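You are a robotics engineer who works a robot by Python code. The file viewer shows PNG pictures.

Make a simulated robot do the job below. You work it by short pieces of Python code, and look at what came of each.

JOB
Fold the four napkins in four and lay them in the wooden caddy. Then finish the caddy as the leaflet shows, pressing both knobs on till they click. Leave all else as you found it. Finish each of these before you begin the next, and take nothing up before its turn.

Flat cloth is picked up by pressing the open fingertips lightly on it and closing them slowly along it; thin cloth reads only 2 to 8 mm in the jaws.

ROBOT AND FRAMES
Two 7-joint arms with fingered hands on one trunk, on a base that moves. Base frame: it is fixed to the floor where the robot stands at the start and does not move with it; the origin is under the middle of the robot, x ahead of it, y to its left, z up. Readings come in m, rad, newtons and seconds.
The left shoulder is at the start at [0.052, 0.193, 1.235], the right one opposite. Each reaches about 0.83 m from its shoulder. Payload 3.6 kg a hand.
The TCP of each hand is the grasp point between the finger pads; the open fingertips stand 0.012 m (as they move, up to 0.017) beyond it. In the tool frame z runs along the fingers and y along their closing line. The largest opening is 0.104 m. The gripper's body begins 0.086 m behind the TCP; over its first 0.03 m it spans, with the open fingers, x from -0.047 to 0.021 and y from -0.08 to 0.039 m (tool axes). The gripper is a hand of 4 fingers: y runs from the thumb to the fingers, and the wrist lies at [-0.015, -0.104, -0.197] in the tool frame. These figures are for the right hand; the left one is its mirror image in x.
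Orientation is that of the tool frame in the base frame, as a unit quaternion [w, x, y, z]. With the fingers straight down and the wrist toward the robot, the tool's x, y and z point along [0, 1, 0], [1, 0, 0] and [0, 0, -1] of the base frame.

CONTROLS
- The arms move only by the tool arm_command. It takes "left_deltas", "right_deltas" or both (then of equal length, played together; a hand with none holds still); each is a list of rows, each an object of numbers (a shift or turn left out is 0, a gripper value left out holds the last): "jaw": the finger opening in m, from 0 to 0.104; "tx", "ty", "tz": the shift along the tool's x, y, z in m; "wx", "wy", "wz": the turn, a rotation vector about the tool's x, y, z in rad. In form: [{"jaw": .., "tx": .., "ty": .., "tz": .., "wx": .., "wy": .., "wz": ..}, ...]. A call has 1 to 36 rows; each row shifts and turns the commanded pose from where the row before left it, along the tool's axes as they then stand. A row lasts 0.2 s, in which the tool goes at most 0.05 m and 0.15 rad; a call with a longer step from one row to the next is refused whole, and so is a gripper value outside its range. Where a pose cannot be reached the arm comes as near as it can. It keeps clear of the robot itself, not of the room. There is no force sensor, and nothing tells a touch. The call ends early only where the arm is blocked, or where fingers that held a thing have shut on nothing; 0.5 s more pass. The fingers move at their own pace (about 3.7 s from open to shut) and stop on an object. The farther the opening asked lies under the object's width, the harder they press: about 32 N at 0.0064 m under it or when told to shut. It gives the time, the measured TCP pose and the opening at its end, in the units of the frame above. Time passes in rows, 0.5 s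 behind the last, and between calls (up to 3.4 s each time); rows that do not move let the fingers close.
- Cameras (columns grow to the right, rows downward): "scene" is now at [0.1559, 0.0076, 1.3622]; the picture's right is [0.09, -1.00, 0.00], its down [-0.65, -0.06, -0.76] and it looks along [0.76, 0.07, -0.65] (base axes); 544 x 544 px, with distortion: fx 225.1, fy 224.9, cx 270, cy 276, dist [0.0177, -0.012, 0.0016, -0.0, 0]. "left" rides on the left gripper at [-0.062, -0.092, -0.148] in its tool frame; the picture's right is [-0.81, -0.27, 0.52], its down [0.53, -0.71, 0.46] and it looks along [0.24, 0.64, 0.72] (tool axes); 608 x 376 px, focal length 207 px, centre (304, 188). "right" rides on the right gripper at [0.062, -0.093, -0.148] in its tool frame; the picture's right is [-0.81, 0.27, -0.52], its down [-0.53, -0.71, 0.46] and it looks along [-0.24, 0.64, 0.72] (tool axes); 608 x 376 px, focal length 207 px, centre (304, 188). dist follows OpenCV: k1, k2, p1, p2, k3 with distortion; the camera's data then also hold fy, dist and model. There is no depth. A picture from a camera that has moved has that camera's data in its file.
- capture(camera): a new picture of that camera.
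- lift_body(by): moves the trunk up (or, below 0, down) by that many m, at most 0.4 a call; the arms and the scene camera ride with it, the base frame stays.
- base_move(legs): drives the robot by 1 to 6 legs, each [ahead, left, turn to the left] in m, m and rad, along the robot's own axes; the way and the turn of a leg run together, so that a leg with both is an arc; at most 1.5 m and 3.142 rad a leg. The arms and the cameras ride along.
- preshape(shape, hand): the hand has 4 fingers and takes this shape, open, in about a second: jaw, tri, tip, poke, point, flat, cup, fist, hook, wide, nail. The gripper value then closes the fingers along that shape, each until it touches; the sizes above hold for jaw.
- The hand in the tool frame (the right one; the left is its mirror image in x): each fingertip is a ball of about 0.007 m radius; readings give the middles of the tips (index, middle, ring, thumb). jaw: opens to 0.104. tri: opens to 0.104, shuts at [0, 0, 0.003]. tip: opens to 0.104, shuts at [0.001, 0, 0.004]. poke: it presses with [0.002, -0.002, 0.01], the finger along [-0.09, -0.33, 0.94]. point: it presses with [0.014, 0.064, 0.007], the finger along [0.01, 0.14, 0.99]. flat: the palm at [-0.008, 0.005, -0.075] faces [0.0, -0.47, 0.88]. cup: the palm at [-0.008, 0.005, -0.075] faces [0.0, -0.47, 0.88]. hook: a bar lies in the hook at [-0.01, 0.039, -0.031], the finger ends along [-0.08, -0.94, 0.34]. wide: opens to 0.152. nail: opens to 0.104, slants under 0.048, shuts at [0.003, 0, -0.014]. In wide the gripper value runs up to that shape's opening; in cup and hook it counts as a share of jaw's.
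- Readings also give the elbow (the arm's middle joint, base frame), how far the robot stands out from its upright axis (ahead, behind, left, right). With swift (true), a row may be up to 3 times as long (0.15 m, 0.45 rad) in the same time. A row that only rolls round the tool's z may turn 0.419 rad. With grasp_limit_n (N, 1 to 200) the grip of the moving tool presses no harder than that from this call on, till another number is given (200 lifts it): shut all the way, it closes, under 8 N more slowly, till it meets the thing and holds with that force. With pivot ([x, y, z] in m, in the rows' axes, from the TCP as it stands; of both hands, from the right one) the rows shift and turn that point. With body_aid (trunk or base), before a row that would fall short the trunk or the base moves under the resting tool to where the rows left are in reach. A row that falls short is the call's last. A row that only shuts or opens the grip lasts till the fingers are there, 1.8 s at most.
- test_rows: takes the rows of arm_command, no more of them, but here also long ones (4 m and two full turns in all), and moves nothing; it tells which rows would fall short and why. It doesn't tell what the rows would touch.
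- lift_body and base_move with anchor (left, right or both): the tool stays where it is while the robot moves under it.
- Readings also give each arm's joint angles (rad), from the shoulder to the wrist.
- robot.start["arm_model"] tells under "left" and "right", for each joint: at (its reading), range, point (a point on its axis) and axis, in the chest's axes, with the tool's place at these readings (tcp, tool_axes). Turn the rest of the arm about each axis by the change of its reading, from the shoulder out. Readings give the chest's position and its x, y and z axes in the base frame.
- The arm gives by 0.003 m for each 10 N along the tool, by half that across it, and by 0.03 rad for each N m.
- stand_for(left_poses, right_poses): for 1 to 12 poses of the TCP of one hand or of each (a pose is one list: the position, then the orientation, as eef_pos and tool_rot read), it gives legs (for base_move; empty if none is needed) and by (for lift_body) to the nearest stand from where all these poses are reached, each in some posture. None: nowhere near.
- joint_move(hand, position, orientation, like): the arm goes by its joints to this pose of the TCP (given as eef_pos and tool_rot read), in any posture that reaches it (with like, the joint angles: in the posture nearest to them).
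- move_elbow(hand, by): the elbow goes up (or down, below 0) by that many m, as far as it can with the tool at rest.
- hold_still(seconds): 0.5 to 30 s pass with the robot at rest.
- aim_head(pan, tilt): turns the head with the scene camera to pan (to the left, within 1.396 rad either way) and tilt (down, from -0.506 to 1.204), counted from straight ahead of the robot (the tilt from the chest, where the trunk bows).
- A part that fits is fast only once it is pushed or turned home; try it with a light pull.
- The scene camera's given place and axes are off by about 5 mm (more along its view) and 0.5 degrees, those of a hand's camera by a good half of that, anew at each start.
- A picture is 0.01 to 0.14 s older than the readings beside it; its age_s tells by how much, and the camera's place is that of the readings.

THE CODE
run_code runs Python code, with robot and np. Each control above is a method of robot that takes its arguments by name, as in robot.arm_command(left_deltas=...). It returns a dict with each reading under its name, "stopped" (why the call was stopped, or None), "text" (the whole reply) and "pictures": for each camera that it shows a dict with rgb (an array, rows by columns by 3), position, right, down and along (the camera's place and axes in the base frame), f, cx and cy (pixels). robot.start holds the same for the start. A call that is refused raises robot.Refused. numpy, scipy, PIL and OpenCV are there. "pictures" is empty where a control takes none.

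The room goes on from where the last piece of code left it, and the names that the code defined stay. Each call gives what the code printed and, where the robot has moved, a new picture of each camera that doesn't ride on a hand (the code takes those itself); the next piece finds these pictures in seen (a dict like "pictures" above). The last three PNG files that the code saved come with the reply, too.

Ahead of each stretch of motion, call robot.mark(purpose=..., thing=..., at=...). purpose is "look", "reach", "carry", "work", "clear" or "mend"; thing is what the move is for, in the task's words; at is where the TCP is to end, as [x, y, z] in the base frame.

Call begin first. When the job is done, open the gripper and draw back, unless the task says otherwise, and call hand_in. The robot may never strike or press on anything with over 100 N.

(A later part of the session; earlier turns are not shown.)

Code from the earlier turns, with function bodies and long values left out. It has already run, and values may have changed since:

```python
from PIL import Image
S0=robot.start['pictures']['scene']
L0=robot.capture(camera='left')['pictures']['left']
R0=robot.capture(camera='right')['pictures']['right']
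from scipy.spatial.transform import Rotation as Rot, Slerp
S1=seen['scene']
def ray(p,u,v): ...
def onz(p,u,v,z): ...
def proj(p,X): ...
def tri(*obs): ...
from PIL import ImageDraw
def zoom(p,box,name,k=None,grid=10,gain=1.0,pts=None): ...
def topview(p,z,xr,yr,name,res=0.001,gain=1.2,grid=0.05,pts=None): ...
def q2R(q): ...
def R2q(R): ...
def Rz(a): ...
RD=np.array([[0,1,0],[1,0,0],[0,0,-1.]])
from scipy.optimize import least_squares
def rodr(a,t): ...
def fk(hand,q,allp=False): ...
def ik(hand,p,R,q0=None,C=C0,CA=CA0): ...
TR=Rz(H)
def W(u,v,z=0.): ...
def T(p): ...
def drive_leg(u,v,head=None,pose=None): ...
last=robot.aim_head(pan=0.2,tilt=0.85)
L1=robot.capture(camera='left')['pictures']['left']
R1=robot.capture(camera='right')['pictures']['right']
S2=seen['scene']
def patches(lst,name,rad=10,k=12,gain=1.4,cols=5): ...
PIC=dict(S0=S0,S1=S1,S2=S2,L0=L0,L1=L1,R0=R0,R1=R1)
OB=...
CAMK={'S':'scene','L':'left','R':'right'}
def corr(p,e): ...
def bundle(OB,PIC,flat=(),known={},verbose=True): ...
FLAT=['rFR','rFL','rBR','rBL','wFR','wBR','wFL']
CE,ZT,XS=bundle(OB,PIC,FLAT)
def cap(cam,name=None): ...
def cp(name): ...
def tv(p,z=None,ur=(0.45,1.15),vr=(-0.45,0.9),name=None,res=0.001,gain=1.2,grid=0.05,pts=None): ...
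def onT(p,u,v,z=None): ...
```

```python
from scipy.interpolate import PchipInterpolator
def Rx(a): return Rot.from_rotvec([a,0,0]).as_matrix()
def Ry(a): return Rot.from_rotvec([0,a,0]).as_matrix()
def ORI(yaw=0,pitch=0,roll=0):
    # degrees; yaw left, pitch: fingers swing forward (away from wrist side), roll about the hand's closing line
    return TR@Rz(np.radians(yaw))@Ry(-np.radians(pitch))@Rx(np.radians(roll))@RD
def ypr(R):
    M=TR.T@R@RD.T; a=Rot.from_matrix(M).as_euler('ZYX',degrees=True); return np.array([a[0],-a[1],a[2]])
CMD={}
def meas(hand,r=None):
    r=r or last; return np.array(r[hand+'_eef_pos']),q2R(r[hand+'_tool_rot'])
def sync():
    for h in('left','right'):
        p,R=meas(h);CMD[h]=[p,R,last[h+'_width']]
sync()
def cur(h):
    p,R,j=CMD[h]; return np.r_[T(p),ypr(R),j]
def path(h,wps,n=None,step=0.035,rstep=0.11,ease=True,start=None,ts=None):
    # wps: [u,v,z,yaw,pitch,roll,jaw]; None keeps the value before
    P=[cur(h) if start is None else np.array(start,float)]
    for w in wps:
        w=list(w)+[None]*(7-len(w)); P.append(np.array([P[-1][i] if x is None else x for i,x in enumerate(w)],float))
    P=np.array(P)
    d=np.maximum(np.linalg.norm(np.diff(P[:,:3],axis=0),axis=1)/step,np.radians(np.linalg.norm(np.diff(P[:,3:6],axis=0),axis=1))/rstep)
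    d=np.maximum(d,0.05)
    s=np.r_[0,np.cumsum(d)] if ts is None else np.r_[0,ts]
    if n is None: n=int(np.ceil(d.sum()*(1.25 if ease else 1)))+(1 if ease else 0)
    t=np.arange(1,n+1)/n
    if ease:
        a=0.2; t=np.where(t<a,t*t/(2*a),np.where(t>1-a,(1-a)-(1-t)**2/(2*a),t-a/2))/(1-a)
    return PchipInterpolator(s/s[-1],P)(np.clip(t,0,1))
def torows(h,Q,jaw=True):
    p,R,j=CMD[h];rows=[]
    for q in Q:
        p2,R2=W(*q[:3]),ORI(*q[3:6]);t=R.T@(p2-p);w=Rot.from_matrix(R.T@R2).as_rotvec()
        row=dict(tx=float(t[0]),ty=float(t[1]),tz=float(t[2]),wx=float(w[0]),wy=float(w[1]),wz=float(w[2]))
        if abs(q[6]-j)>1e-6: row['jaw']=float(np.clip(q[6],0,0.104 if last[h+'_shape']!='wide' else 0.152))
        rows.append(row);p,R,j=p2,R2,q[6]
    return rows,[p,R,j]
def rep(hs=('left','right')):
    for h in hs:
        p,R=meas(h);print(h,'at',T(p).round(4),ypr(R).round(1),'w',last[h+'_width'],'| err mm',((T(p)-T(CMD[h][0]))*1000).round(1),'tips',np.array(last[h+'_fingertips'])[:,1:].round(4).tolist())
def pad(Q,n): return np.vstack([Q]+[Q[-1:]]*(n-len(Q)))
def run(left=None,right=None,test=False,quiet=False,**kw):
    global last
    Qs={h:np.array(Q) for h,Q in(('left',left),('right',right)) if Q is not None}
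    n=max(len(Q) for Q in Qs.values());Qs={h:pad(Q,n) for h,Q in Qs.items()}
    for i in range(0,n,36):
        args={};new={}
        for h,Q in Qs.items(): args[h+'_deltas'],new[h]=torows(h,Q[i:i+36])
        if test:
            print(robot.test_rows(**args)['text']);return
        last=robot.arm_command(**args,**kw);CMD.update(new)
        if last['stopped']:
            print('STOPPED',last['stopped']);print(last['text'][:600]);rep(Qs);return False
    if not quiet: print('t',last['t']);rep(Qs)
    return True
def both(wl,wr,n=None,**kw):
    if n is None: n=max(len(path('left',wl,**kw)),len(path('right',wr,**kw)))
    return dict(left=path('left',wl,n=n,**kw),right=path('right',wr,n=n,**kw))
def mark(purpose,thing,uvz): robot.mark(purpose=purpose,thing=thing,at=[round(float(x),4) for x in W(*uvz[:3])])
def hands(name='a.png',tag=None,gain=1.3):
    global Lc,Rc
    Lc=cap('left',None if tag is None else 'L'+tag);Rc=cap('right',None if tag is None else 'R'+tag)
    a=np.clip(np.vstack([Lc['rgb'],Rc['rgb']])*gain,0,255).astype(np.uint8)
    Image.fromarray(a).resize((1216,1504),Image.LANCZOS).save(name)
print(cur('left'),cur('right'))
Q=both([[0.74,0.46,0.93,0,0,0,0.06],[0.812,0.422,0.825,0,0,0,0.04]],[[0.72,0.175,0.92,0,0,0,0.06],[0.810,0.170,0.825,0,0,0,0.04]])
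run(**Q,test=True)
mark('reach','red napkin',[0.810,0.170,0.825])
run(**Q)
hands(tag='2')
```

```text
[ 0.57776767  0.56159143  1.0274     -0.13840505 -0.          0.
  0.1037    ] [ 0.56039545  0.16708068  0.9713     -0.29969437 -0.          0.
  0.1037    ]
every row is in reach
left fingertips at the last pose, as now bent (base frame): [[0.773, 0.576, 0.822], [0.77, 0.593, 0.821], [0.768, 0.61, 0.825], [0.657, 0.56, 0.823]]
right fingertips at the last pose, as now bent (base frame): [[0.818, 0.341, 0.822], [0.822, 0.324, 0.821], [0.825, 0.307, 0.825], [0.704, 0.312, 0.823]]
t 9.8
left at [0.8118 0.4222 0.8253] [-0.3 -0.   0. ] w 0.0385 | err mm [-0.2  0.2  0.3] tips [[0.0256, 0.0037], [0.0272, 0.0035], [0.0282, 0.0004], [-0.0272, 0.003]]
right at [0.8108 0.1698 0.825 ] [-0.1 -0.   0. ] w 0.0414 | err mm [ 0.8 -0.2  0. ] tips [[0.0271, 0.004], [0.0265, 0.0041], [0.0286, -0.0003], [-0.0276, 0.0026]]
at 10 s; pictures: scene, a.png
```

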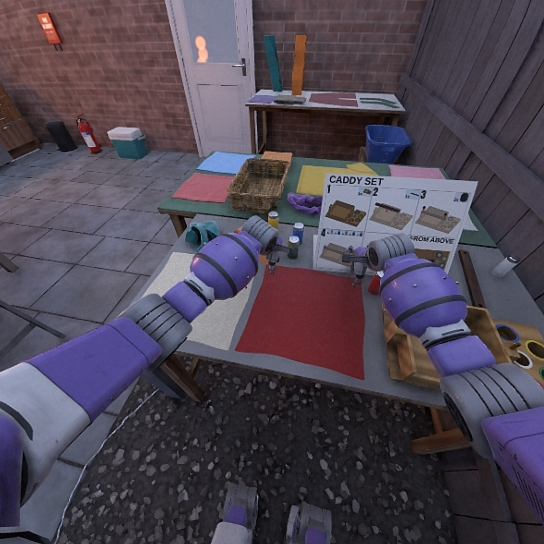

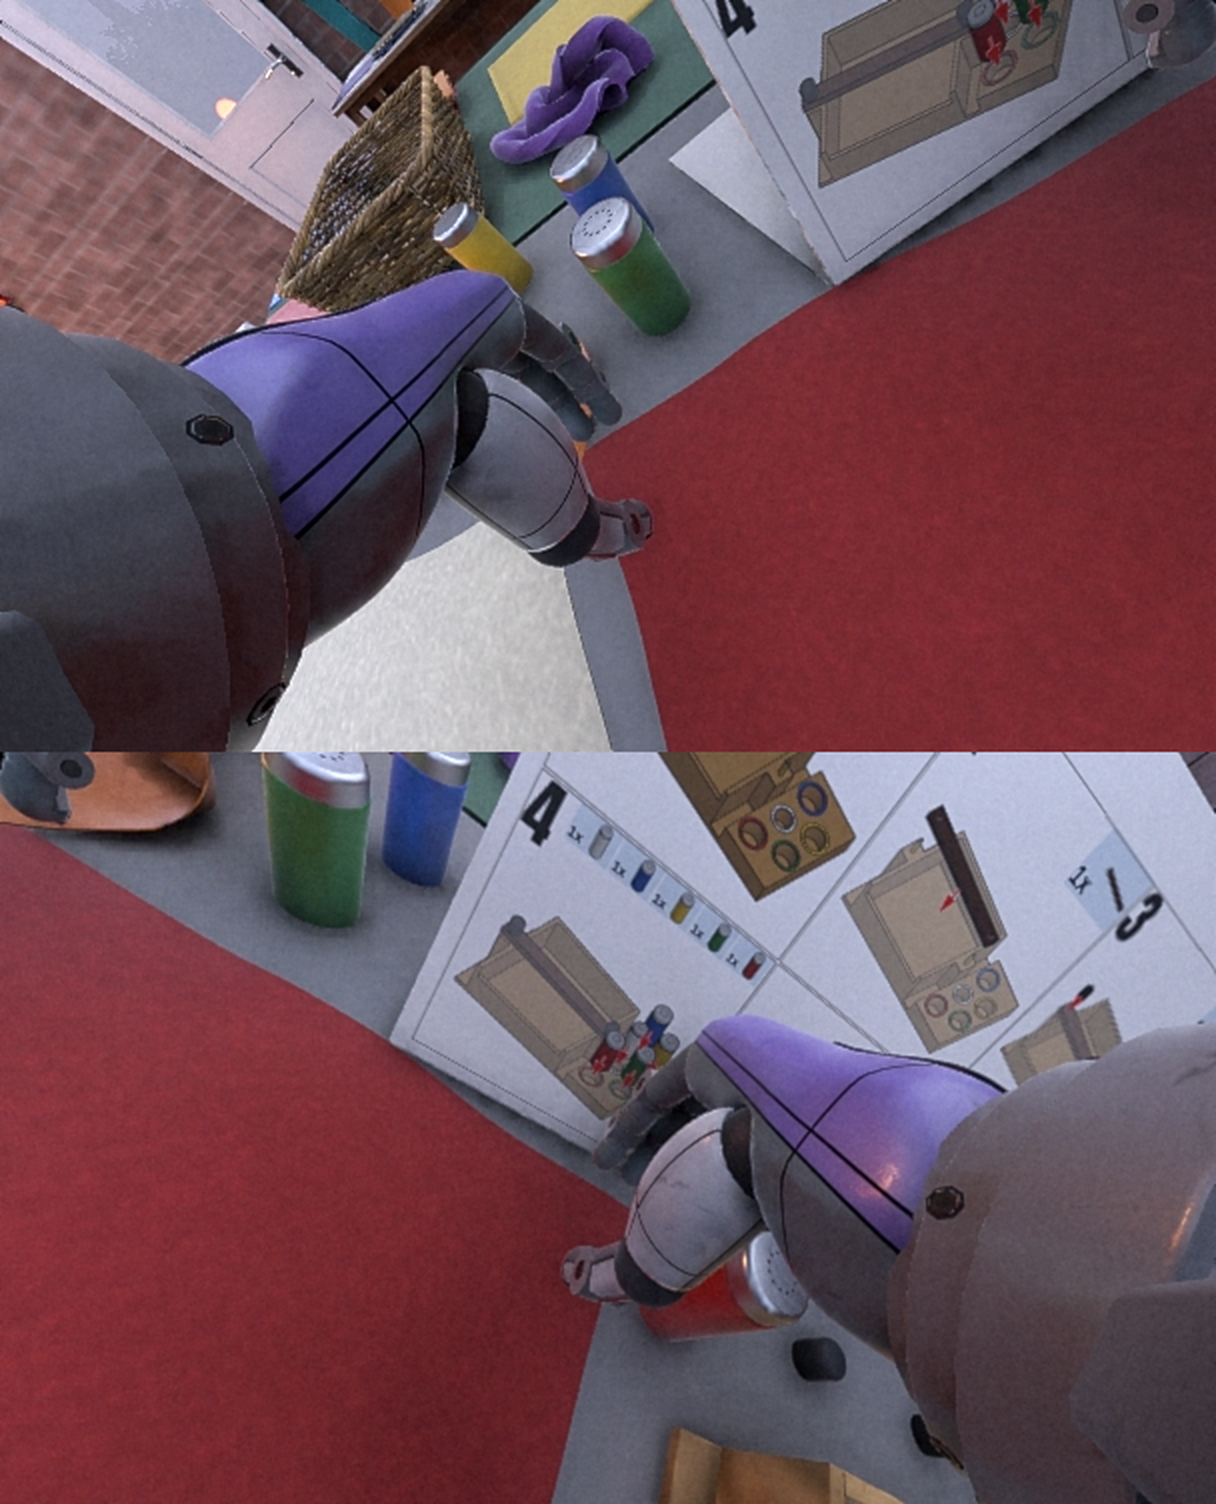

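```python
PIC['S3']=seen['scene']
zoom(PIC['R2'],(170,0,520,190),'b.png',grid=0,gain=1.4)
l=[('rBL',PIC['L2'],*proj(cp('L2'),XS['rBL'])[0]),('rBL',PIC['R2'],*proj(cp('R2'),XS['rBL'])[0]),('wBR',PIC['L2'],*proj(cp('L2'),XS['wBR'])[0]),('lf',PIC['L2'],423,130),('lf',PIC['R2'],206,143),('lf',PIC['L1'],421.7,95),('lf',PIC['R1'],257,120),('lf',PIC['S0'],175.6,275.3),
 ('lfoot',PIC['L2'],334,79.5),('lfoot',PIC['L1'],374,76),('lfoot',PIC['S2'],312.5,235)]
patches(l,'a.png',gain=1.6)
```

```text
at 10 s; pictures: b.png, a.png
```

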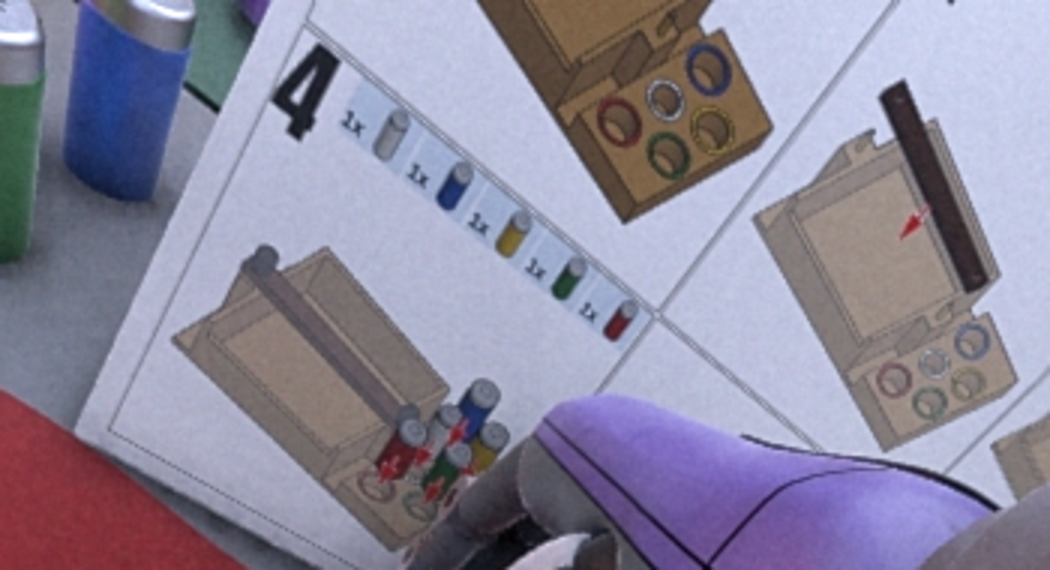

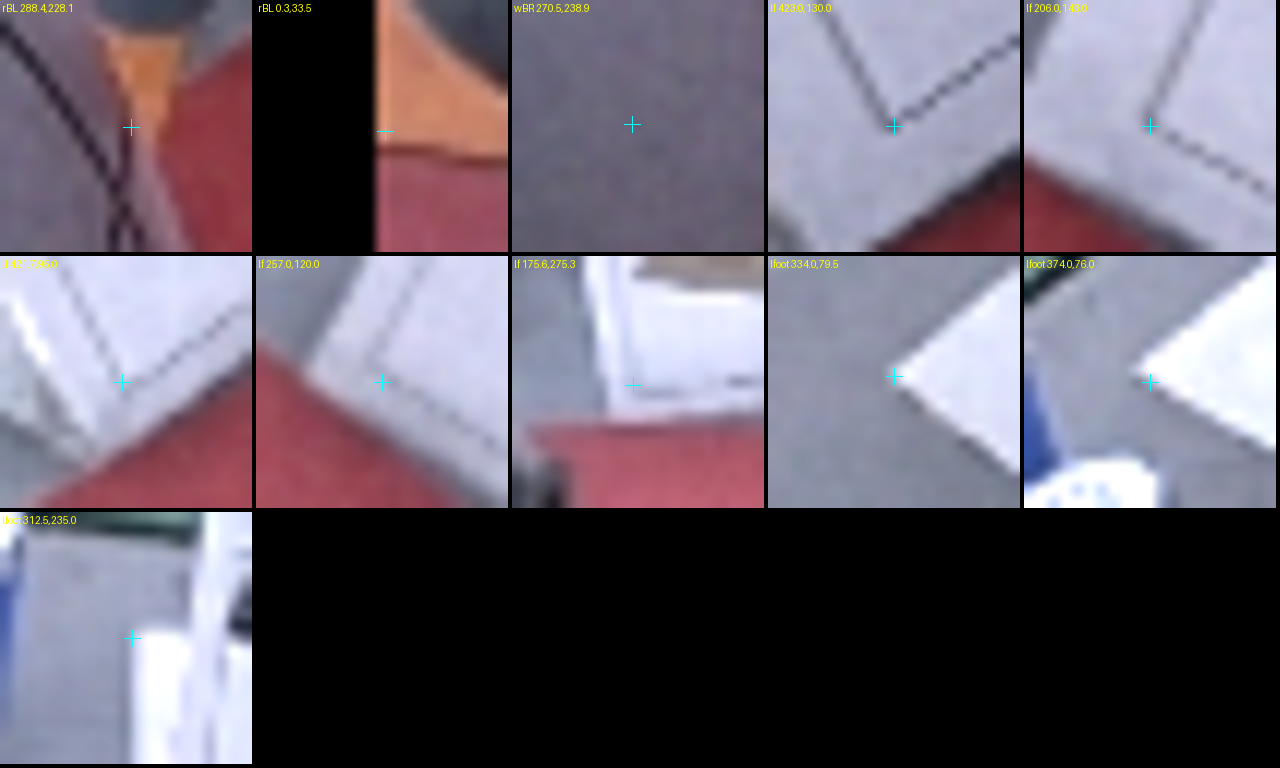

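```python
OB['lf']=dict(L2=(422.6,130.3),R2=(205.8,142.6),L1=(422,96.2),R1=(256,118.6),S0=(175.6,276.1))
OB['lfoot']=dict(L2=(333.6,79.7),L1=(372.3,75.3),S2=(312.6,234.4))
CE,ZT,XS=bundle(OB,PIC,FLAT,verbose=False);print(ZT,T(XS['lf']),T(XS['lfoot']))
run(**both([[None,None,0.792]],[[None,None,0.792]],n=5))
```

```text
0.7826924470653036 [0.85870625 0.28580248 0.79239025] [1.04829423 0.30855546 0.78309955]
t 11.1
left at [0.8121 0.4218 0.7928] [-0.1 -0.   0. ] w 0.0389 | err mm [ 0.1 -0.2  0.8] tips [[0.0256, 0.0037], [0.0272, 0.0035], [0.0282, 0.0004], [-0.0278, 0.0029]]
right at [0.8104 0.1703 0.7926] [-0.1 -0.   0. ] w 0.0414 | err mm [0.4 0.3 0.6] tips [[0.0271, 0.004], [0.0265, 0.0041], [0.0286, -0.0003], [-0.0276, 0.0026]]
at 11 s; pictures: scene
```

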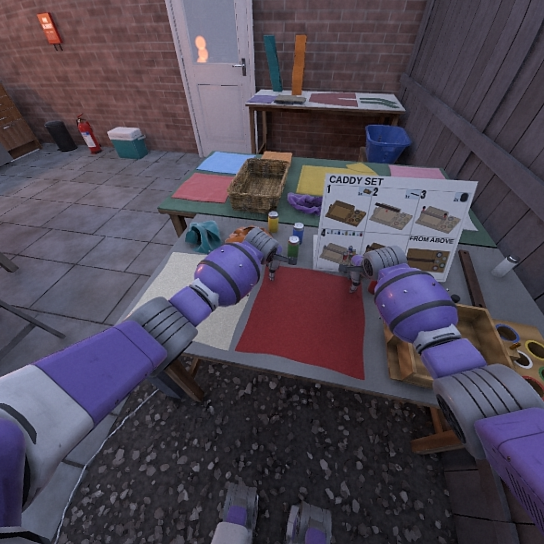

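```python
mark('work','red napkin',[0.810,0.170,0.790])
run(**both([[None,None,0.790]],[[None,None,0.790]],n=2))
hands()
```

```text
t 12.0
left at [0.8124 0.4215 0.7926] [-0.3  0.1 -0.1] w 0.0403 | err mm [ 0.4 -0.5  2.6] tips [[0.0266, 0.0037], [0.0272, 0.0033], [0.0282, 0.0004], [-0.0278, 0.0029]]
right at [0.8104 0.1704 0.7921] [-0.3  0.3 -0. ] w 0.0414 | err mm [0.4 0.4 2.1] tips [[0.0271, 0.004], [0.0265, 0.0041], [0.0286, -0.0003], [-0.0276, 0.0026]]
at 12 s; pictures: scene, a.png
```

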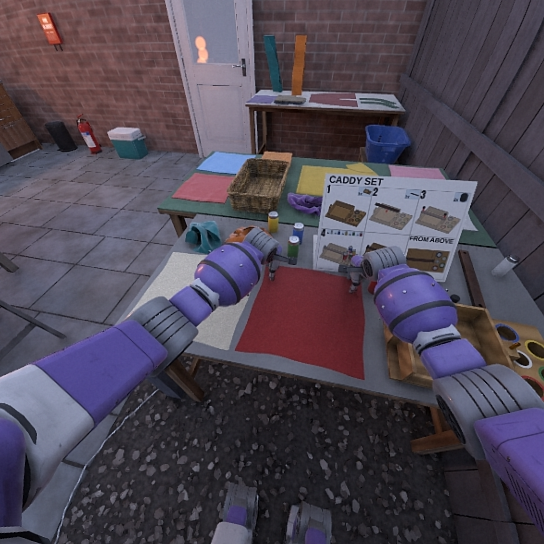

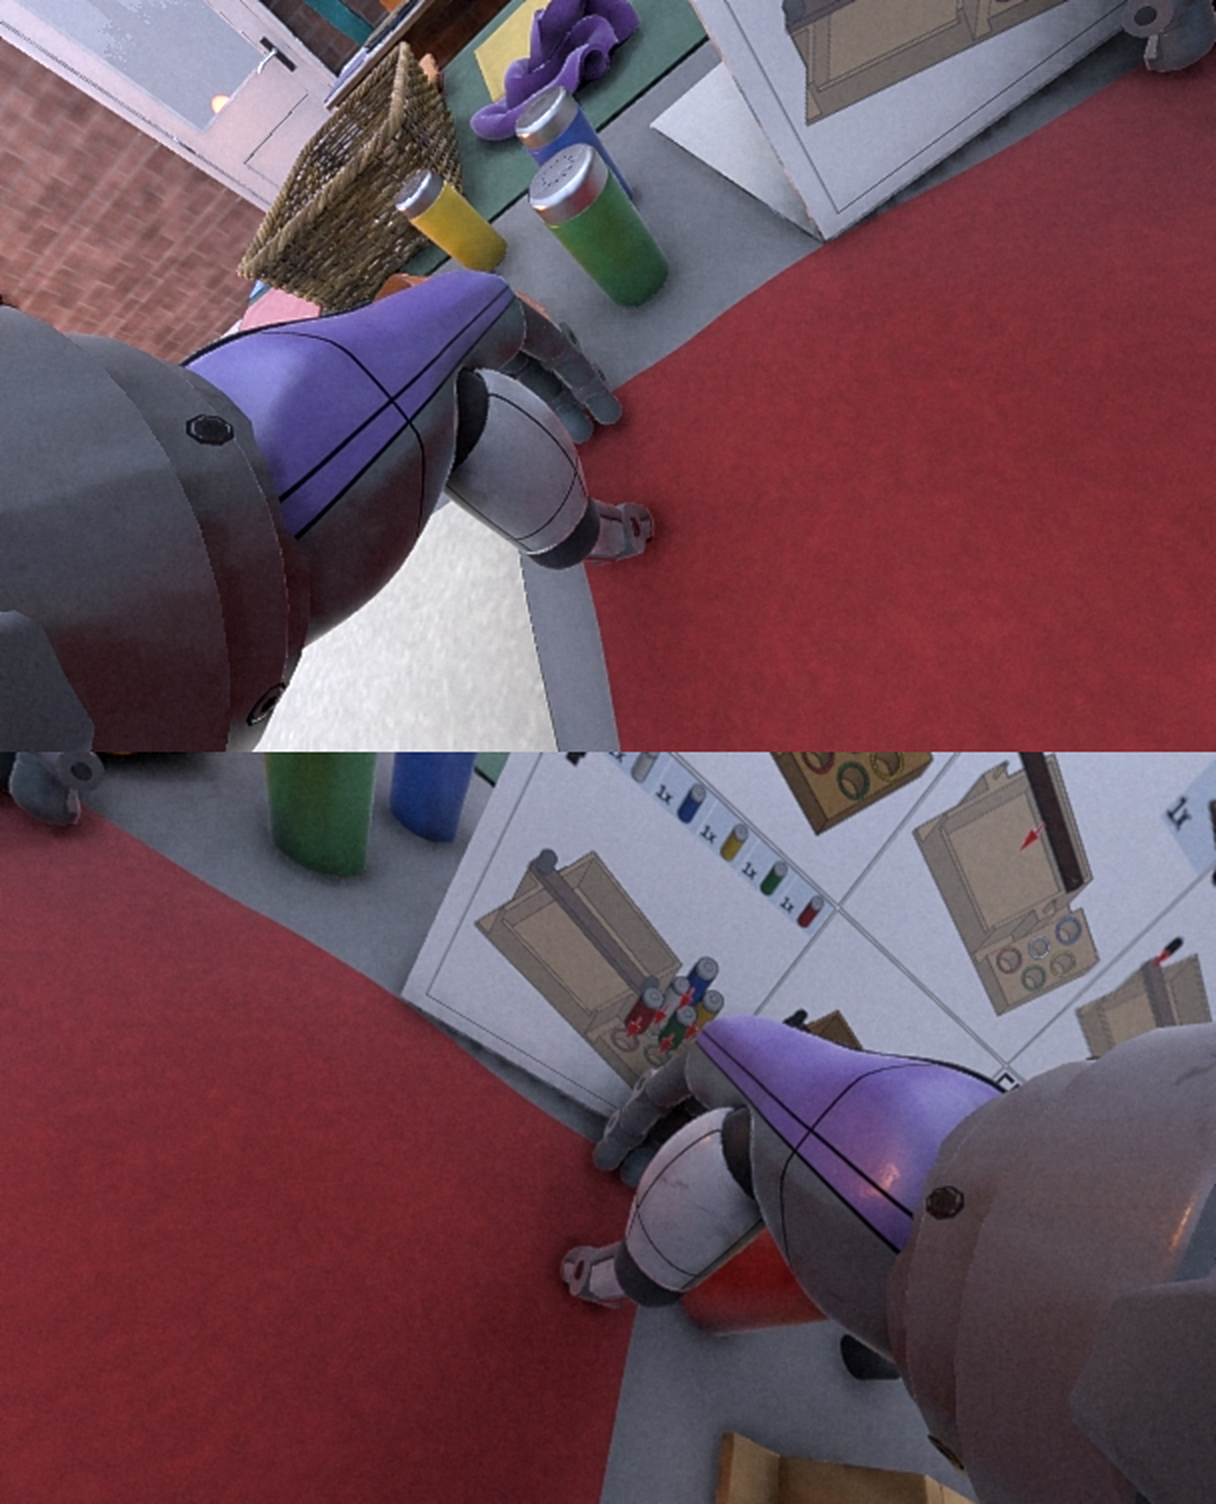

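```python
def jawrows(h,to,n,du=0,dv=0,dz=0,hold=1):
    c=cur(h);Q=np.array([c]*n);t=np.arange(1,n+1)/n
    Q[:,6]=c[6]+(to-c[6])*t;Q[:,0]+=du*t;Q[:,1]+=dv*t;Q[:,2]+=dz*t
    return pad(Q,n+hold)
run(left=jawrows('left',0,8),right=jawrows('right',0,8))
hands()
```

```text
STOPPED stopped in row 8 (right hand): the held thing left the tool; the commanded pose is now the measured one
t: 16.4
left_eef_pos: [0.7156, 0.571, 0.7925]
left_tool_rot: [-0.001, 0.636, 0.772, -0.001]
left_width: 0.0
left_shape: jaw
left_fingertips: [[-0.0073, 0.0012, 0.0038], [0.0105, 0.002, 0.0026], [0.0277, -0.0002, 0.0006], [0.0018, 0.0008, 0.0023]]
left_joint angles: [1.101, 0.197, -0.642, 1.014, 0.248, -0.976, 0.499]
left_elbow: [0.326, 0.613, 1.018]
right_eef_pos: [0.7627, 0.3244, 0.7927]
right_tool_rot: [0.001, 0.637, 0.771, 0.001]
right_width: 0.0
right_shape: jaw
right_fingertips: [[0.0069, 0.0018, 0.0037], [-0.0118, -0.0005, 0.0038], [-0.0287, -0.0006, 0.0005], [-0.0012, 0.0011, 0.0014]]
r
left at [0.8127 0.4215 0.7925] [-0.1 -0.2  0. ] w 0.0 | err mm [ 0.7 -0.5  2.5] tips [[0.0012, 0.0038], [0.002, 0.0026], [-0.0002, 0.0006], [0.0008, 0.0023]]
right at [0.8111 0.1705 0.7927] [-0.3  0.2 -0. ] w 0.0 | err mm [1.1 0.5 2.7] tips [[0.0018, 0.0037], [-0.0005, 0.0038], [-0.0006, 0.0005], [0.0011, 0.0014]]
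at 17 s; pictures: scene, a.png
```

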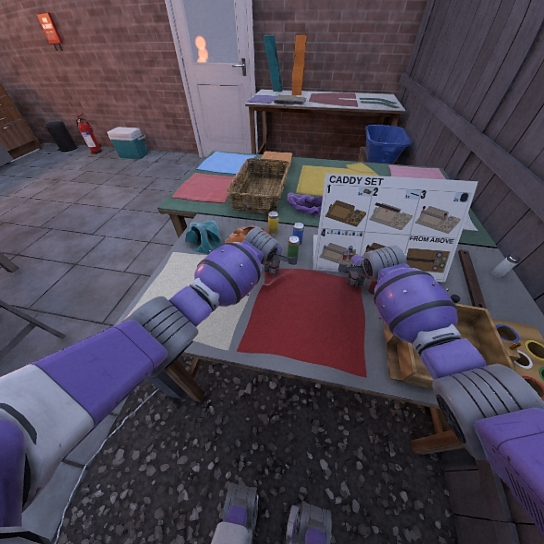

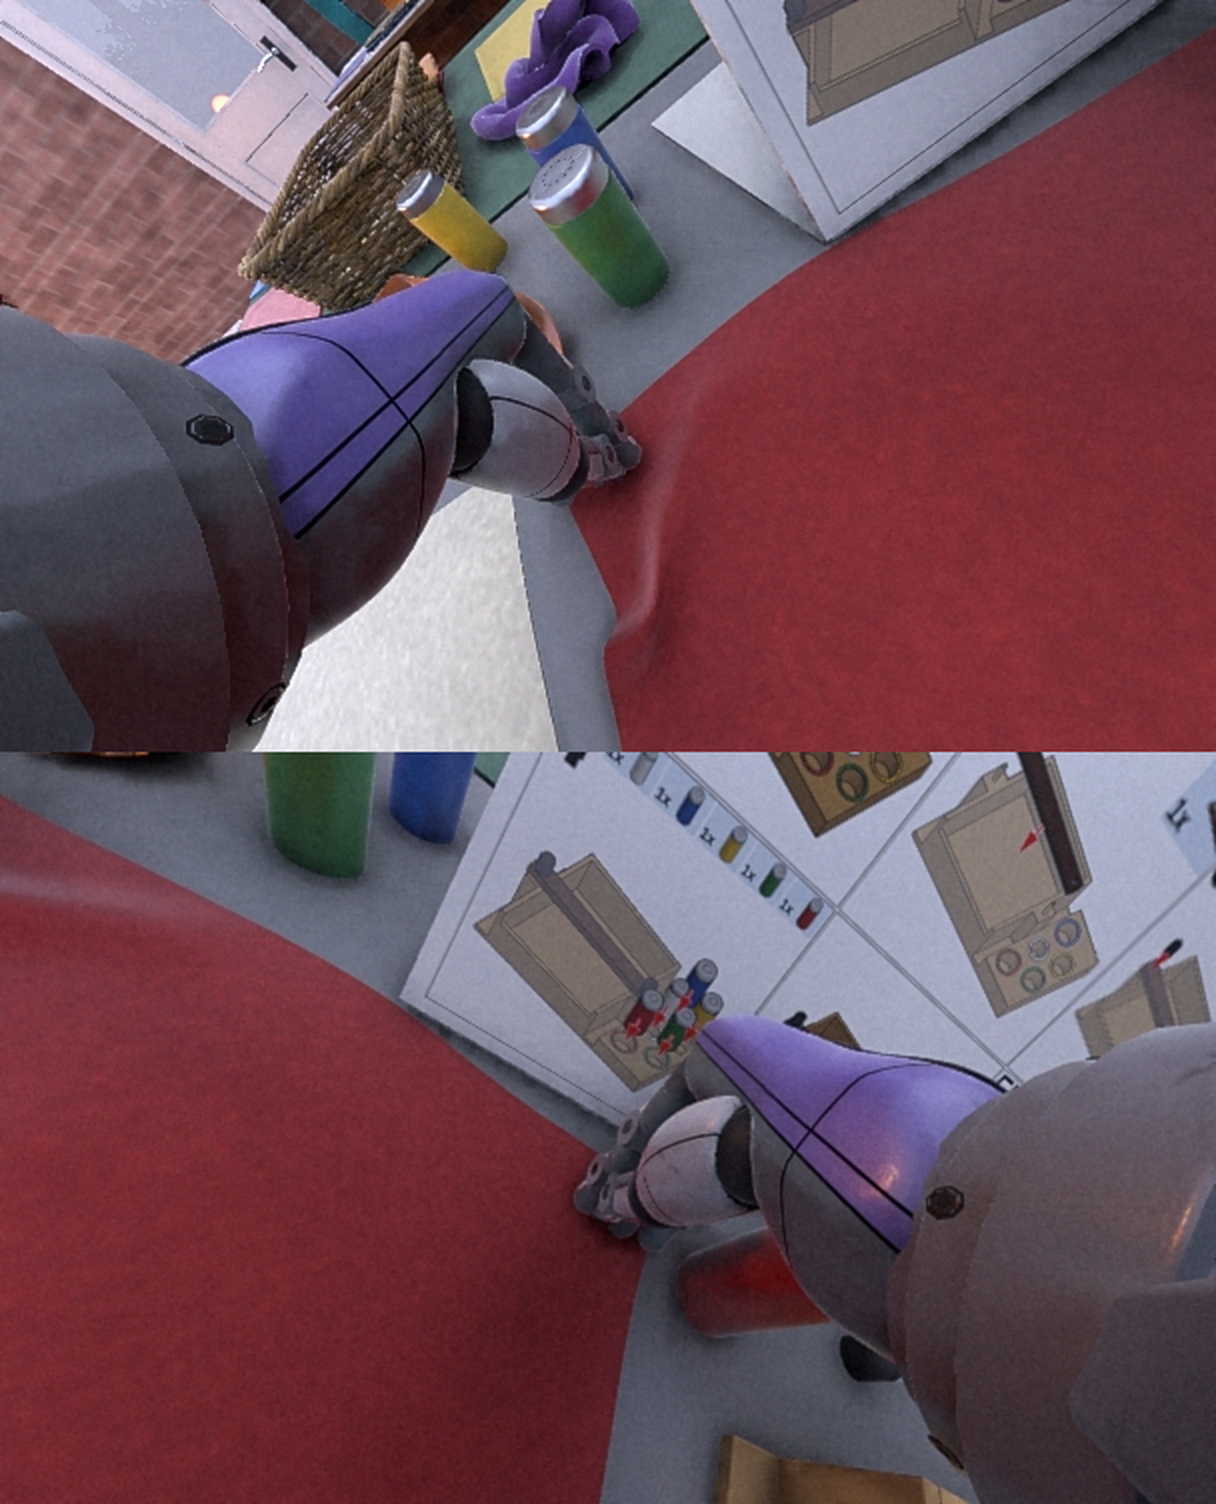

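```python
sync()
zoom(Lc,(250,160,400,350),'a.png',grid=0,gain=2.0)
zoom(Rc,(250,160,400,300),'b.png',grid=0,gain=2.5)
tv(corr(seen['scene'],CE['scene']),ur=(0.45,0.95),vr=(0.0,0.6),res=0.0006,name='c.png',gain=1.6)
```

```text
at 17 s; pictures: a.png, b.png, c.png
```

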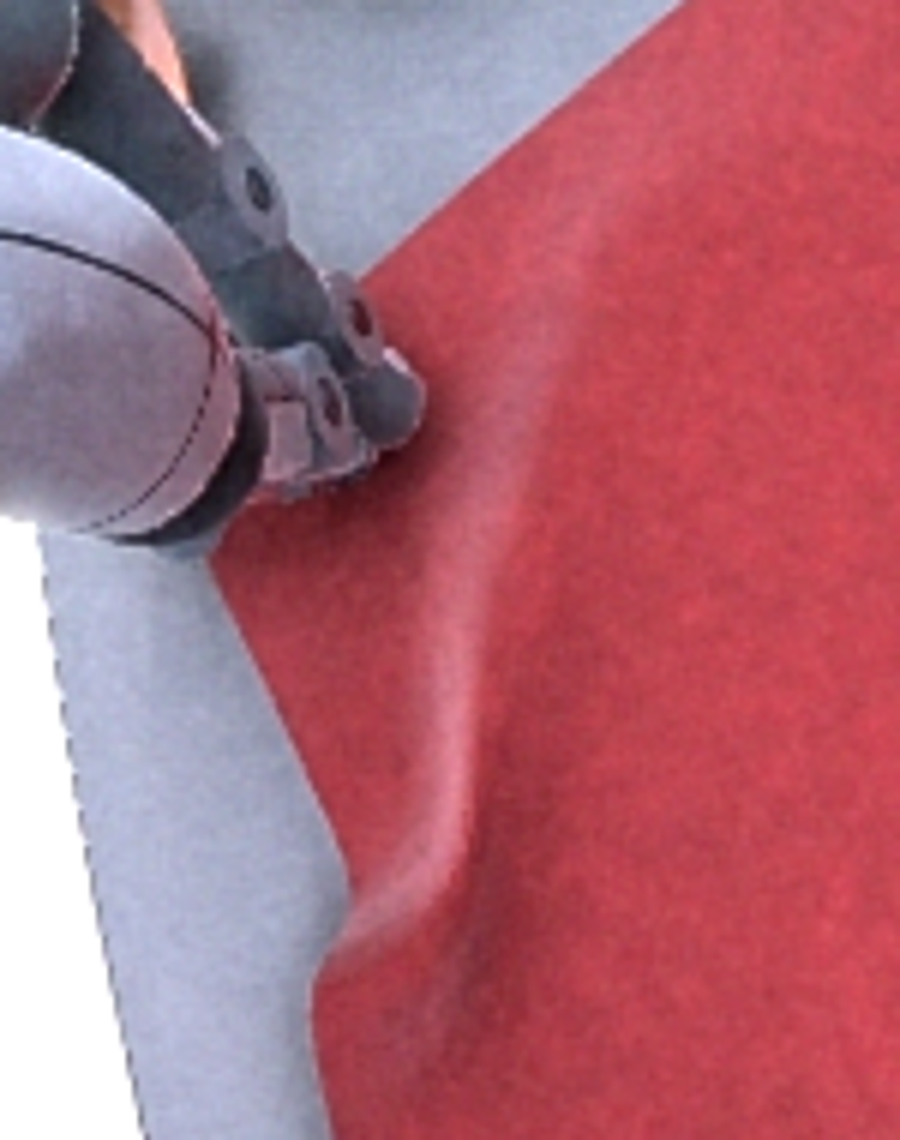

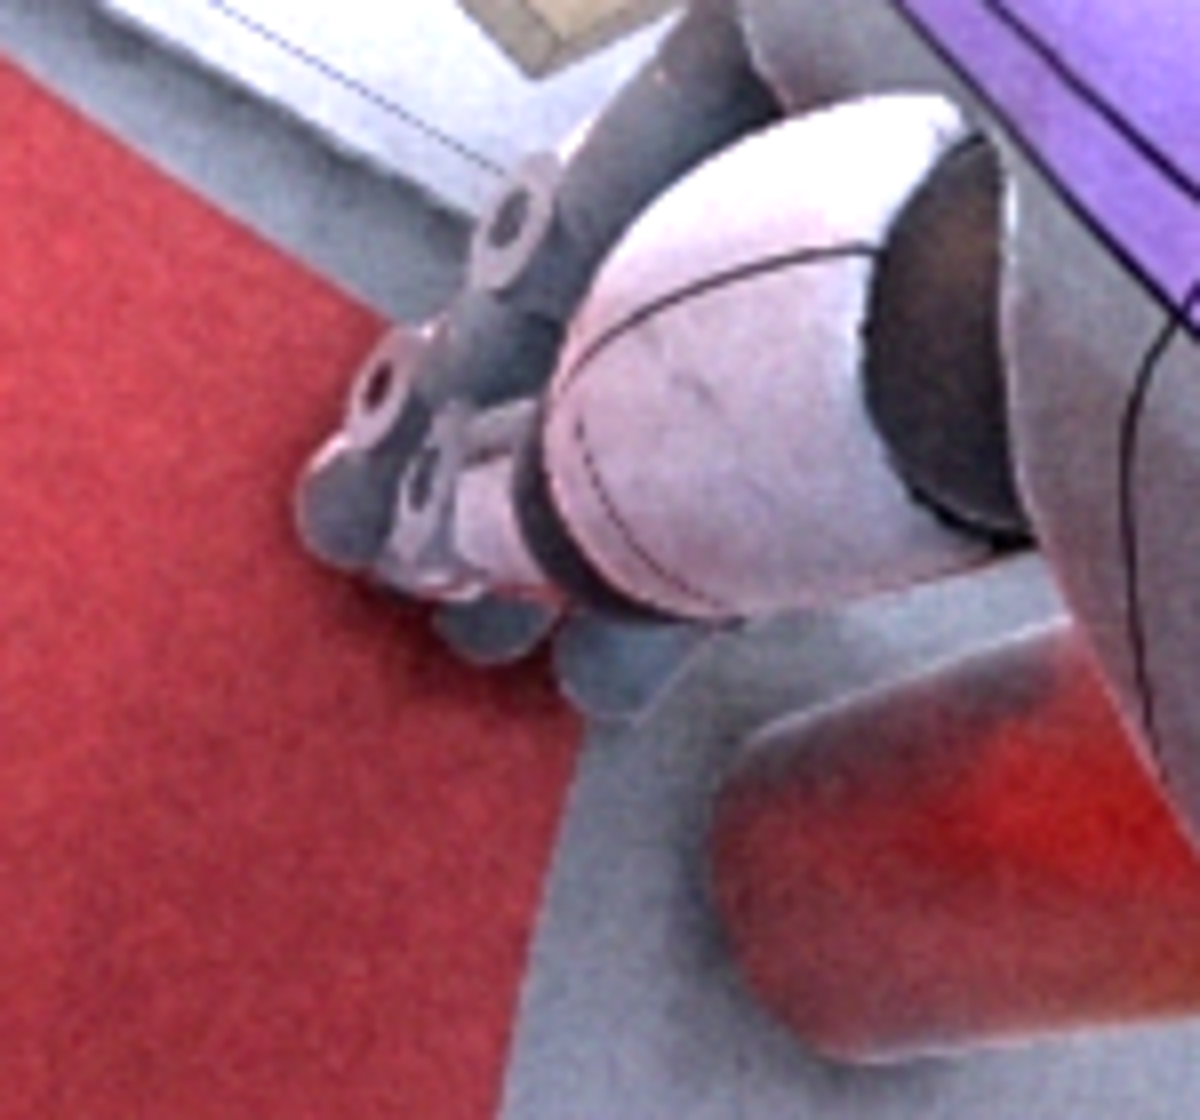

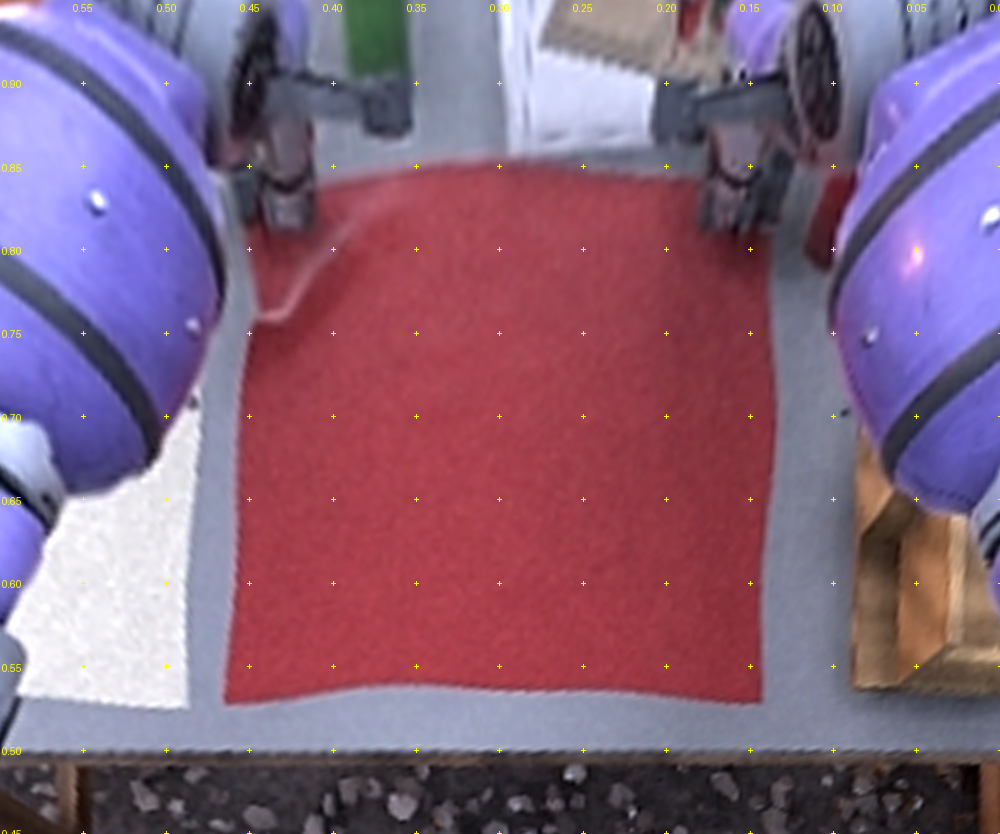

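```python
mark('mend','red napkin',[0.79,0.170,0.81])
wl=[[None,None,0.808,0,0.5,0,0.0],[0.785,0.420,0.808,0,0.5,0,0.08]]
wr=[[None,None,0.808,0,0.5,0,0.0],[0.787,0.170,0.808,0,0.5,0,0.08]]
Q=both(wl,wr,n=16,ts=[2,16],ease=False)
run(**Q)
hands()
tv(corr(cap('scene'),np.zeros(6)),ur=(0.45,0.95),vr=(0.0,0.6),res=0.0006,name='c.png',gain=1.6)
```

```text
t 24.2
left at [0.7848 0.4202 0.8078] [-0.1  0.5  0.1] w 0.0788 | err mm [-0.2  0.2 -0.2] tips [[0.0468, 0.0046], [0.0475, 0.0039], [0.0467, -0.0011], [-0.0469, 0.0038]]
right at [0.7874 0.1695 0.8075] [0.1 0.7 0. ] w 0.0785 | err mm [ 0.4 -0.5 -0.5] tips [[0.0472, 0.0037], [0.0452, 0.0036], [0.047, 0.0016], [-0.0477, 0.0031]]
at 24 s; pictures: scene, a.png, c.png
```

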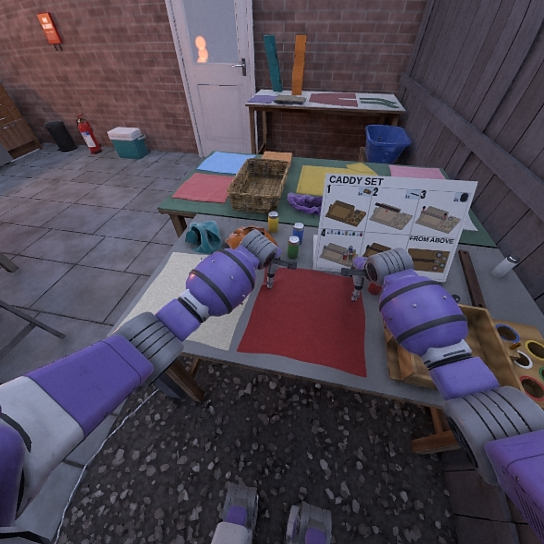

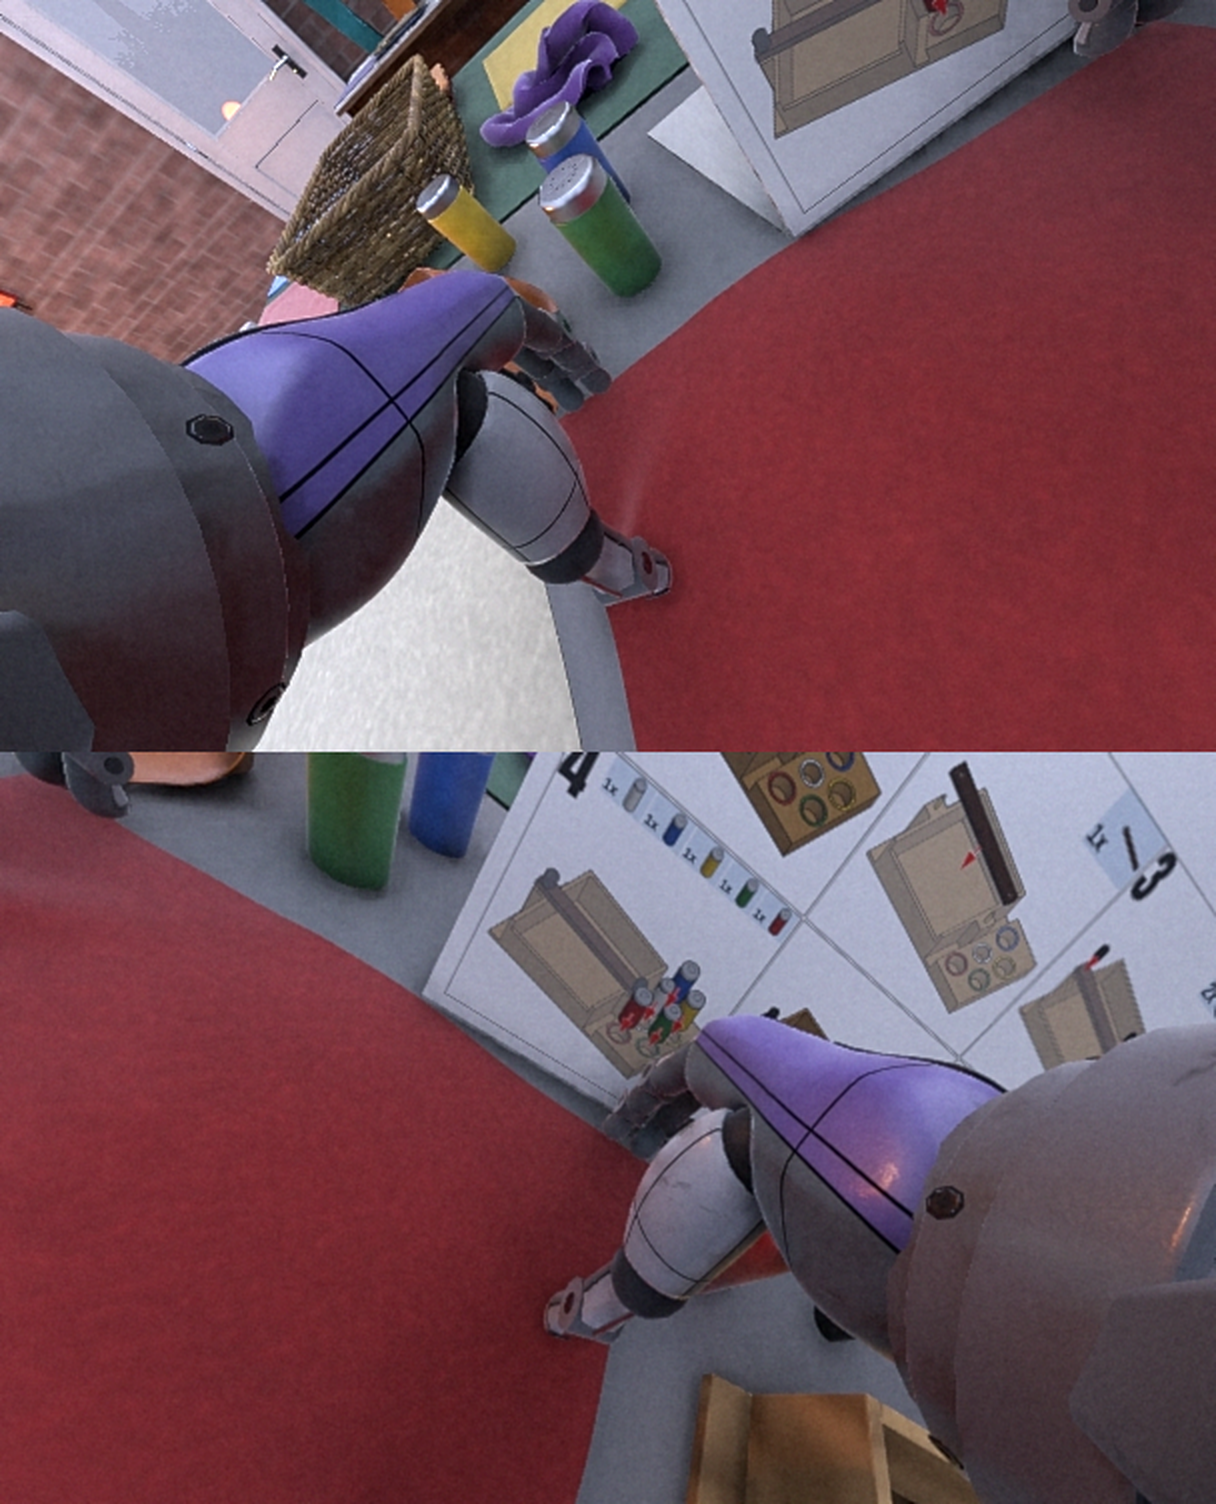

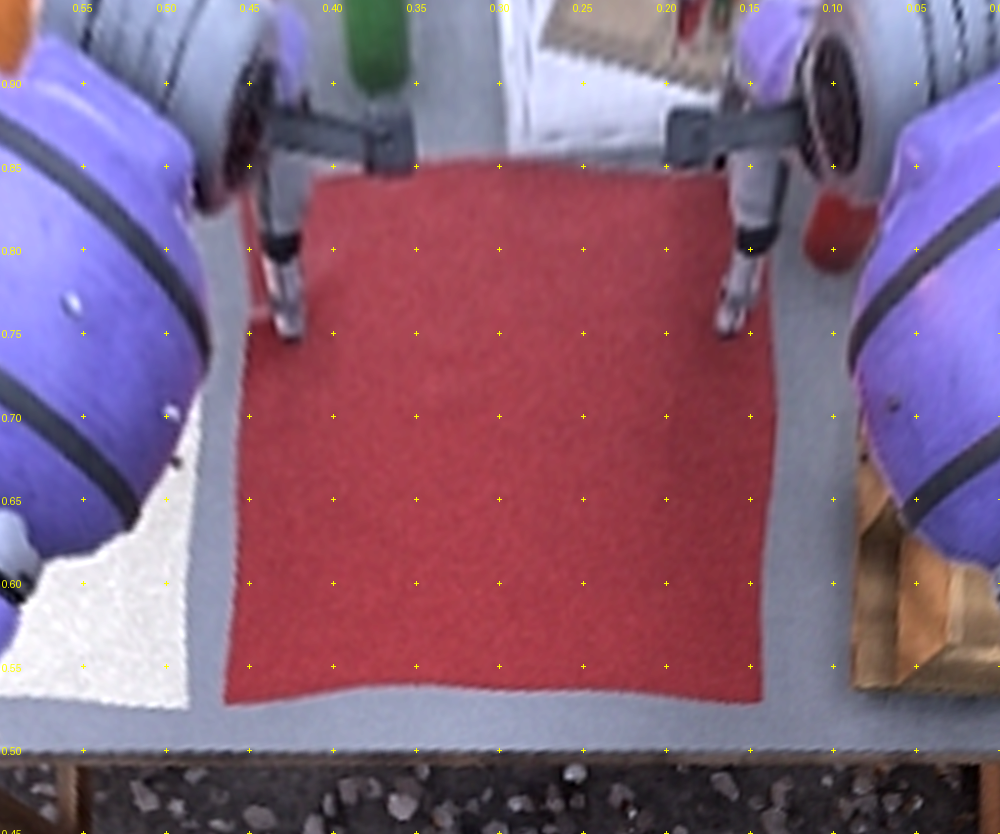

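```python
mark('work','red napkin',[0.785,0.170,0.790])
Q=both([[0.779,0.420,0.7905]],[[0.784,0.170,0.790]],n=4)
run(**Q)
run(left=jawrows('left',0.03,10,hold=0),right=jawrows('right',0.03,10,hold=0))
def hz(name='a.png',box=(220,130,420,340),gain=1.8,k=4):
    global Lc,Rc
    Lc=cap('left');Rc=cap('right')
    a=zoom(Lc,box,None,k=k,grid=0,gain=gain);b=zoom(Rc,(608-box[2],box[1],608-box[0],box[3]),None,k=k,grid=0,gain=gain*1.15)
    im=Image.new('RGB',(a.width*2,a.height));im.paste(a,(0,0));im.paste(b,(a.width,0));im.save(name)
hz()
```

```text
t 25.5
left at [0.7798 0.4199 0.7922] [-0.1  0.8  0.2] w 0.0799 | err mm [ 0.8 -0.1  1.7] tips [[0.0468, 0.0046], [0.0475, 0.0039], [0.0481, 0.0001], [-0.0482, 0.003]]
right at [0.7843 0.1704 0.7917] [0.1 0.7 0. ] w 0.0792 | err mm [0.3 0.4 1.7] tips [[0.0472, 0.0037], [0.047, 0.0044], [0.0482, 0.0009], [-0.0479, 0.0031]]
STOPPED stopped in row 1 (left hand): the held thing left the tool; the commanded pose is now the measured one
t: 26.9
left_eef_pos: [0.6833, 0.5627, 0.7923]
left_tool_rot: [0.004, 0.637, 0.771, 0.006]
left_width: 0.0763
left_shape: jaw
left_fingertips: [[-0.0062, 0.0455, 0.0041], [0.0113, 0.0442, 0.0046], [0.027, 0.0447, 0.0004], [-0.0003, -0.0501, 0.0015]]
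left_joint angles: [0.983, 0.257, -0.635, 1.241, 0.197, -1.054, 0.56]
left_elbow: [0.294, 0.625, 0.996]
right_eef_pos: [0.7367, 0.3198, 0.7921]
right_tool_rot: [0.004, 0.634, 0.773, 0.006]
right_width: 0.036
right_shape: jaw
right_fingertips: [[0.0064, 0.0246, 0.0038], [-0.0109, 0.0255, 0.0024], [-0.0282, 0.021, 0.0001], [0.0011, -0.0218, 0.0028]]

left at [0.7794 0.4196 0.7923] [-0.3  0.8  0.1] w 0.0763 | err mm [ 0.4 -0.4  1.8] tips [[0.0455, 0.0041], [0.0442, 0.0046], [0.0447, 0.0004], [-0.0501, 0.0015]]
right at [0.7847 0.171  0.7921] [0.1 0.8 0.1] w 0.036 | err mm [0.7 1.  2.1] tips [[0.0246, 0.0038], [0.0255, 0.0024], [0.021, 0.0001], [-0.0218, 0.0028]]
at 28 s; pictures: scene, a.png
```

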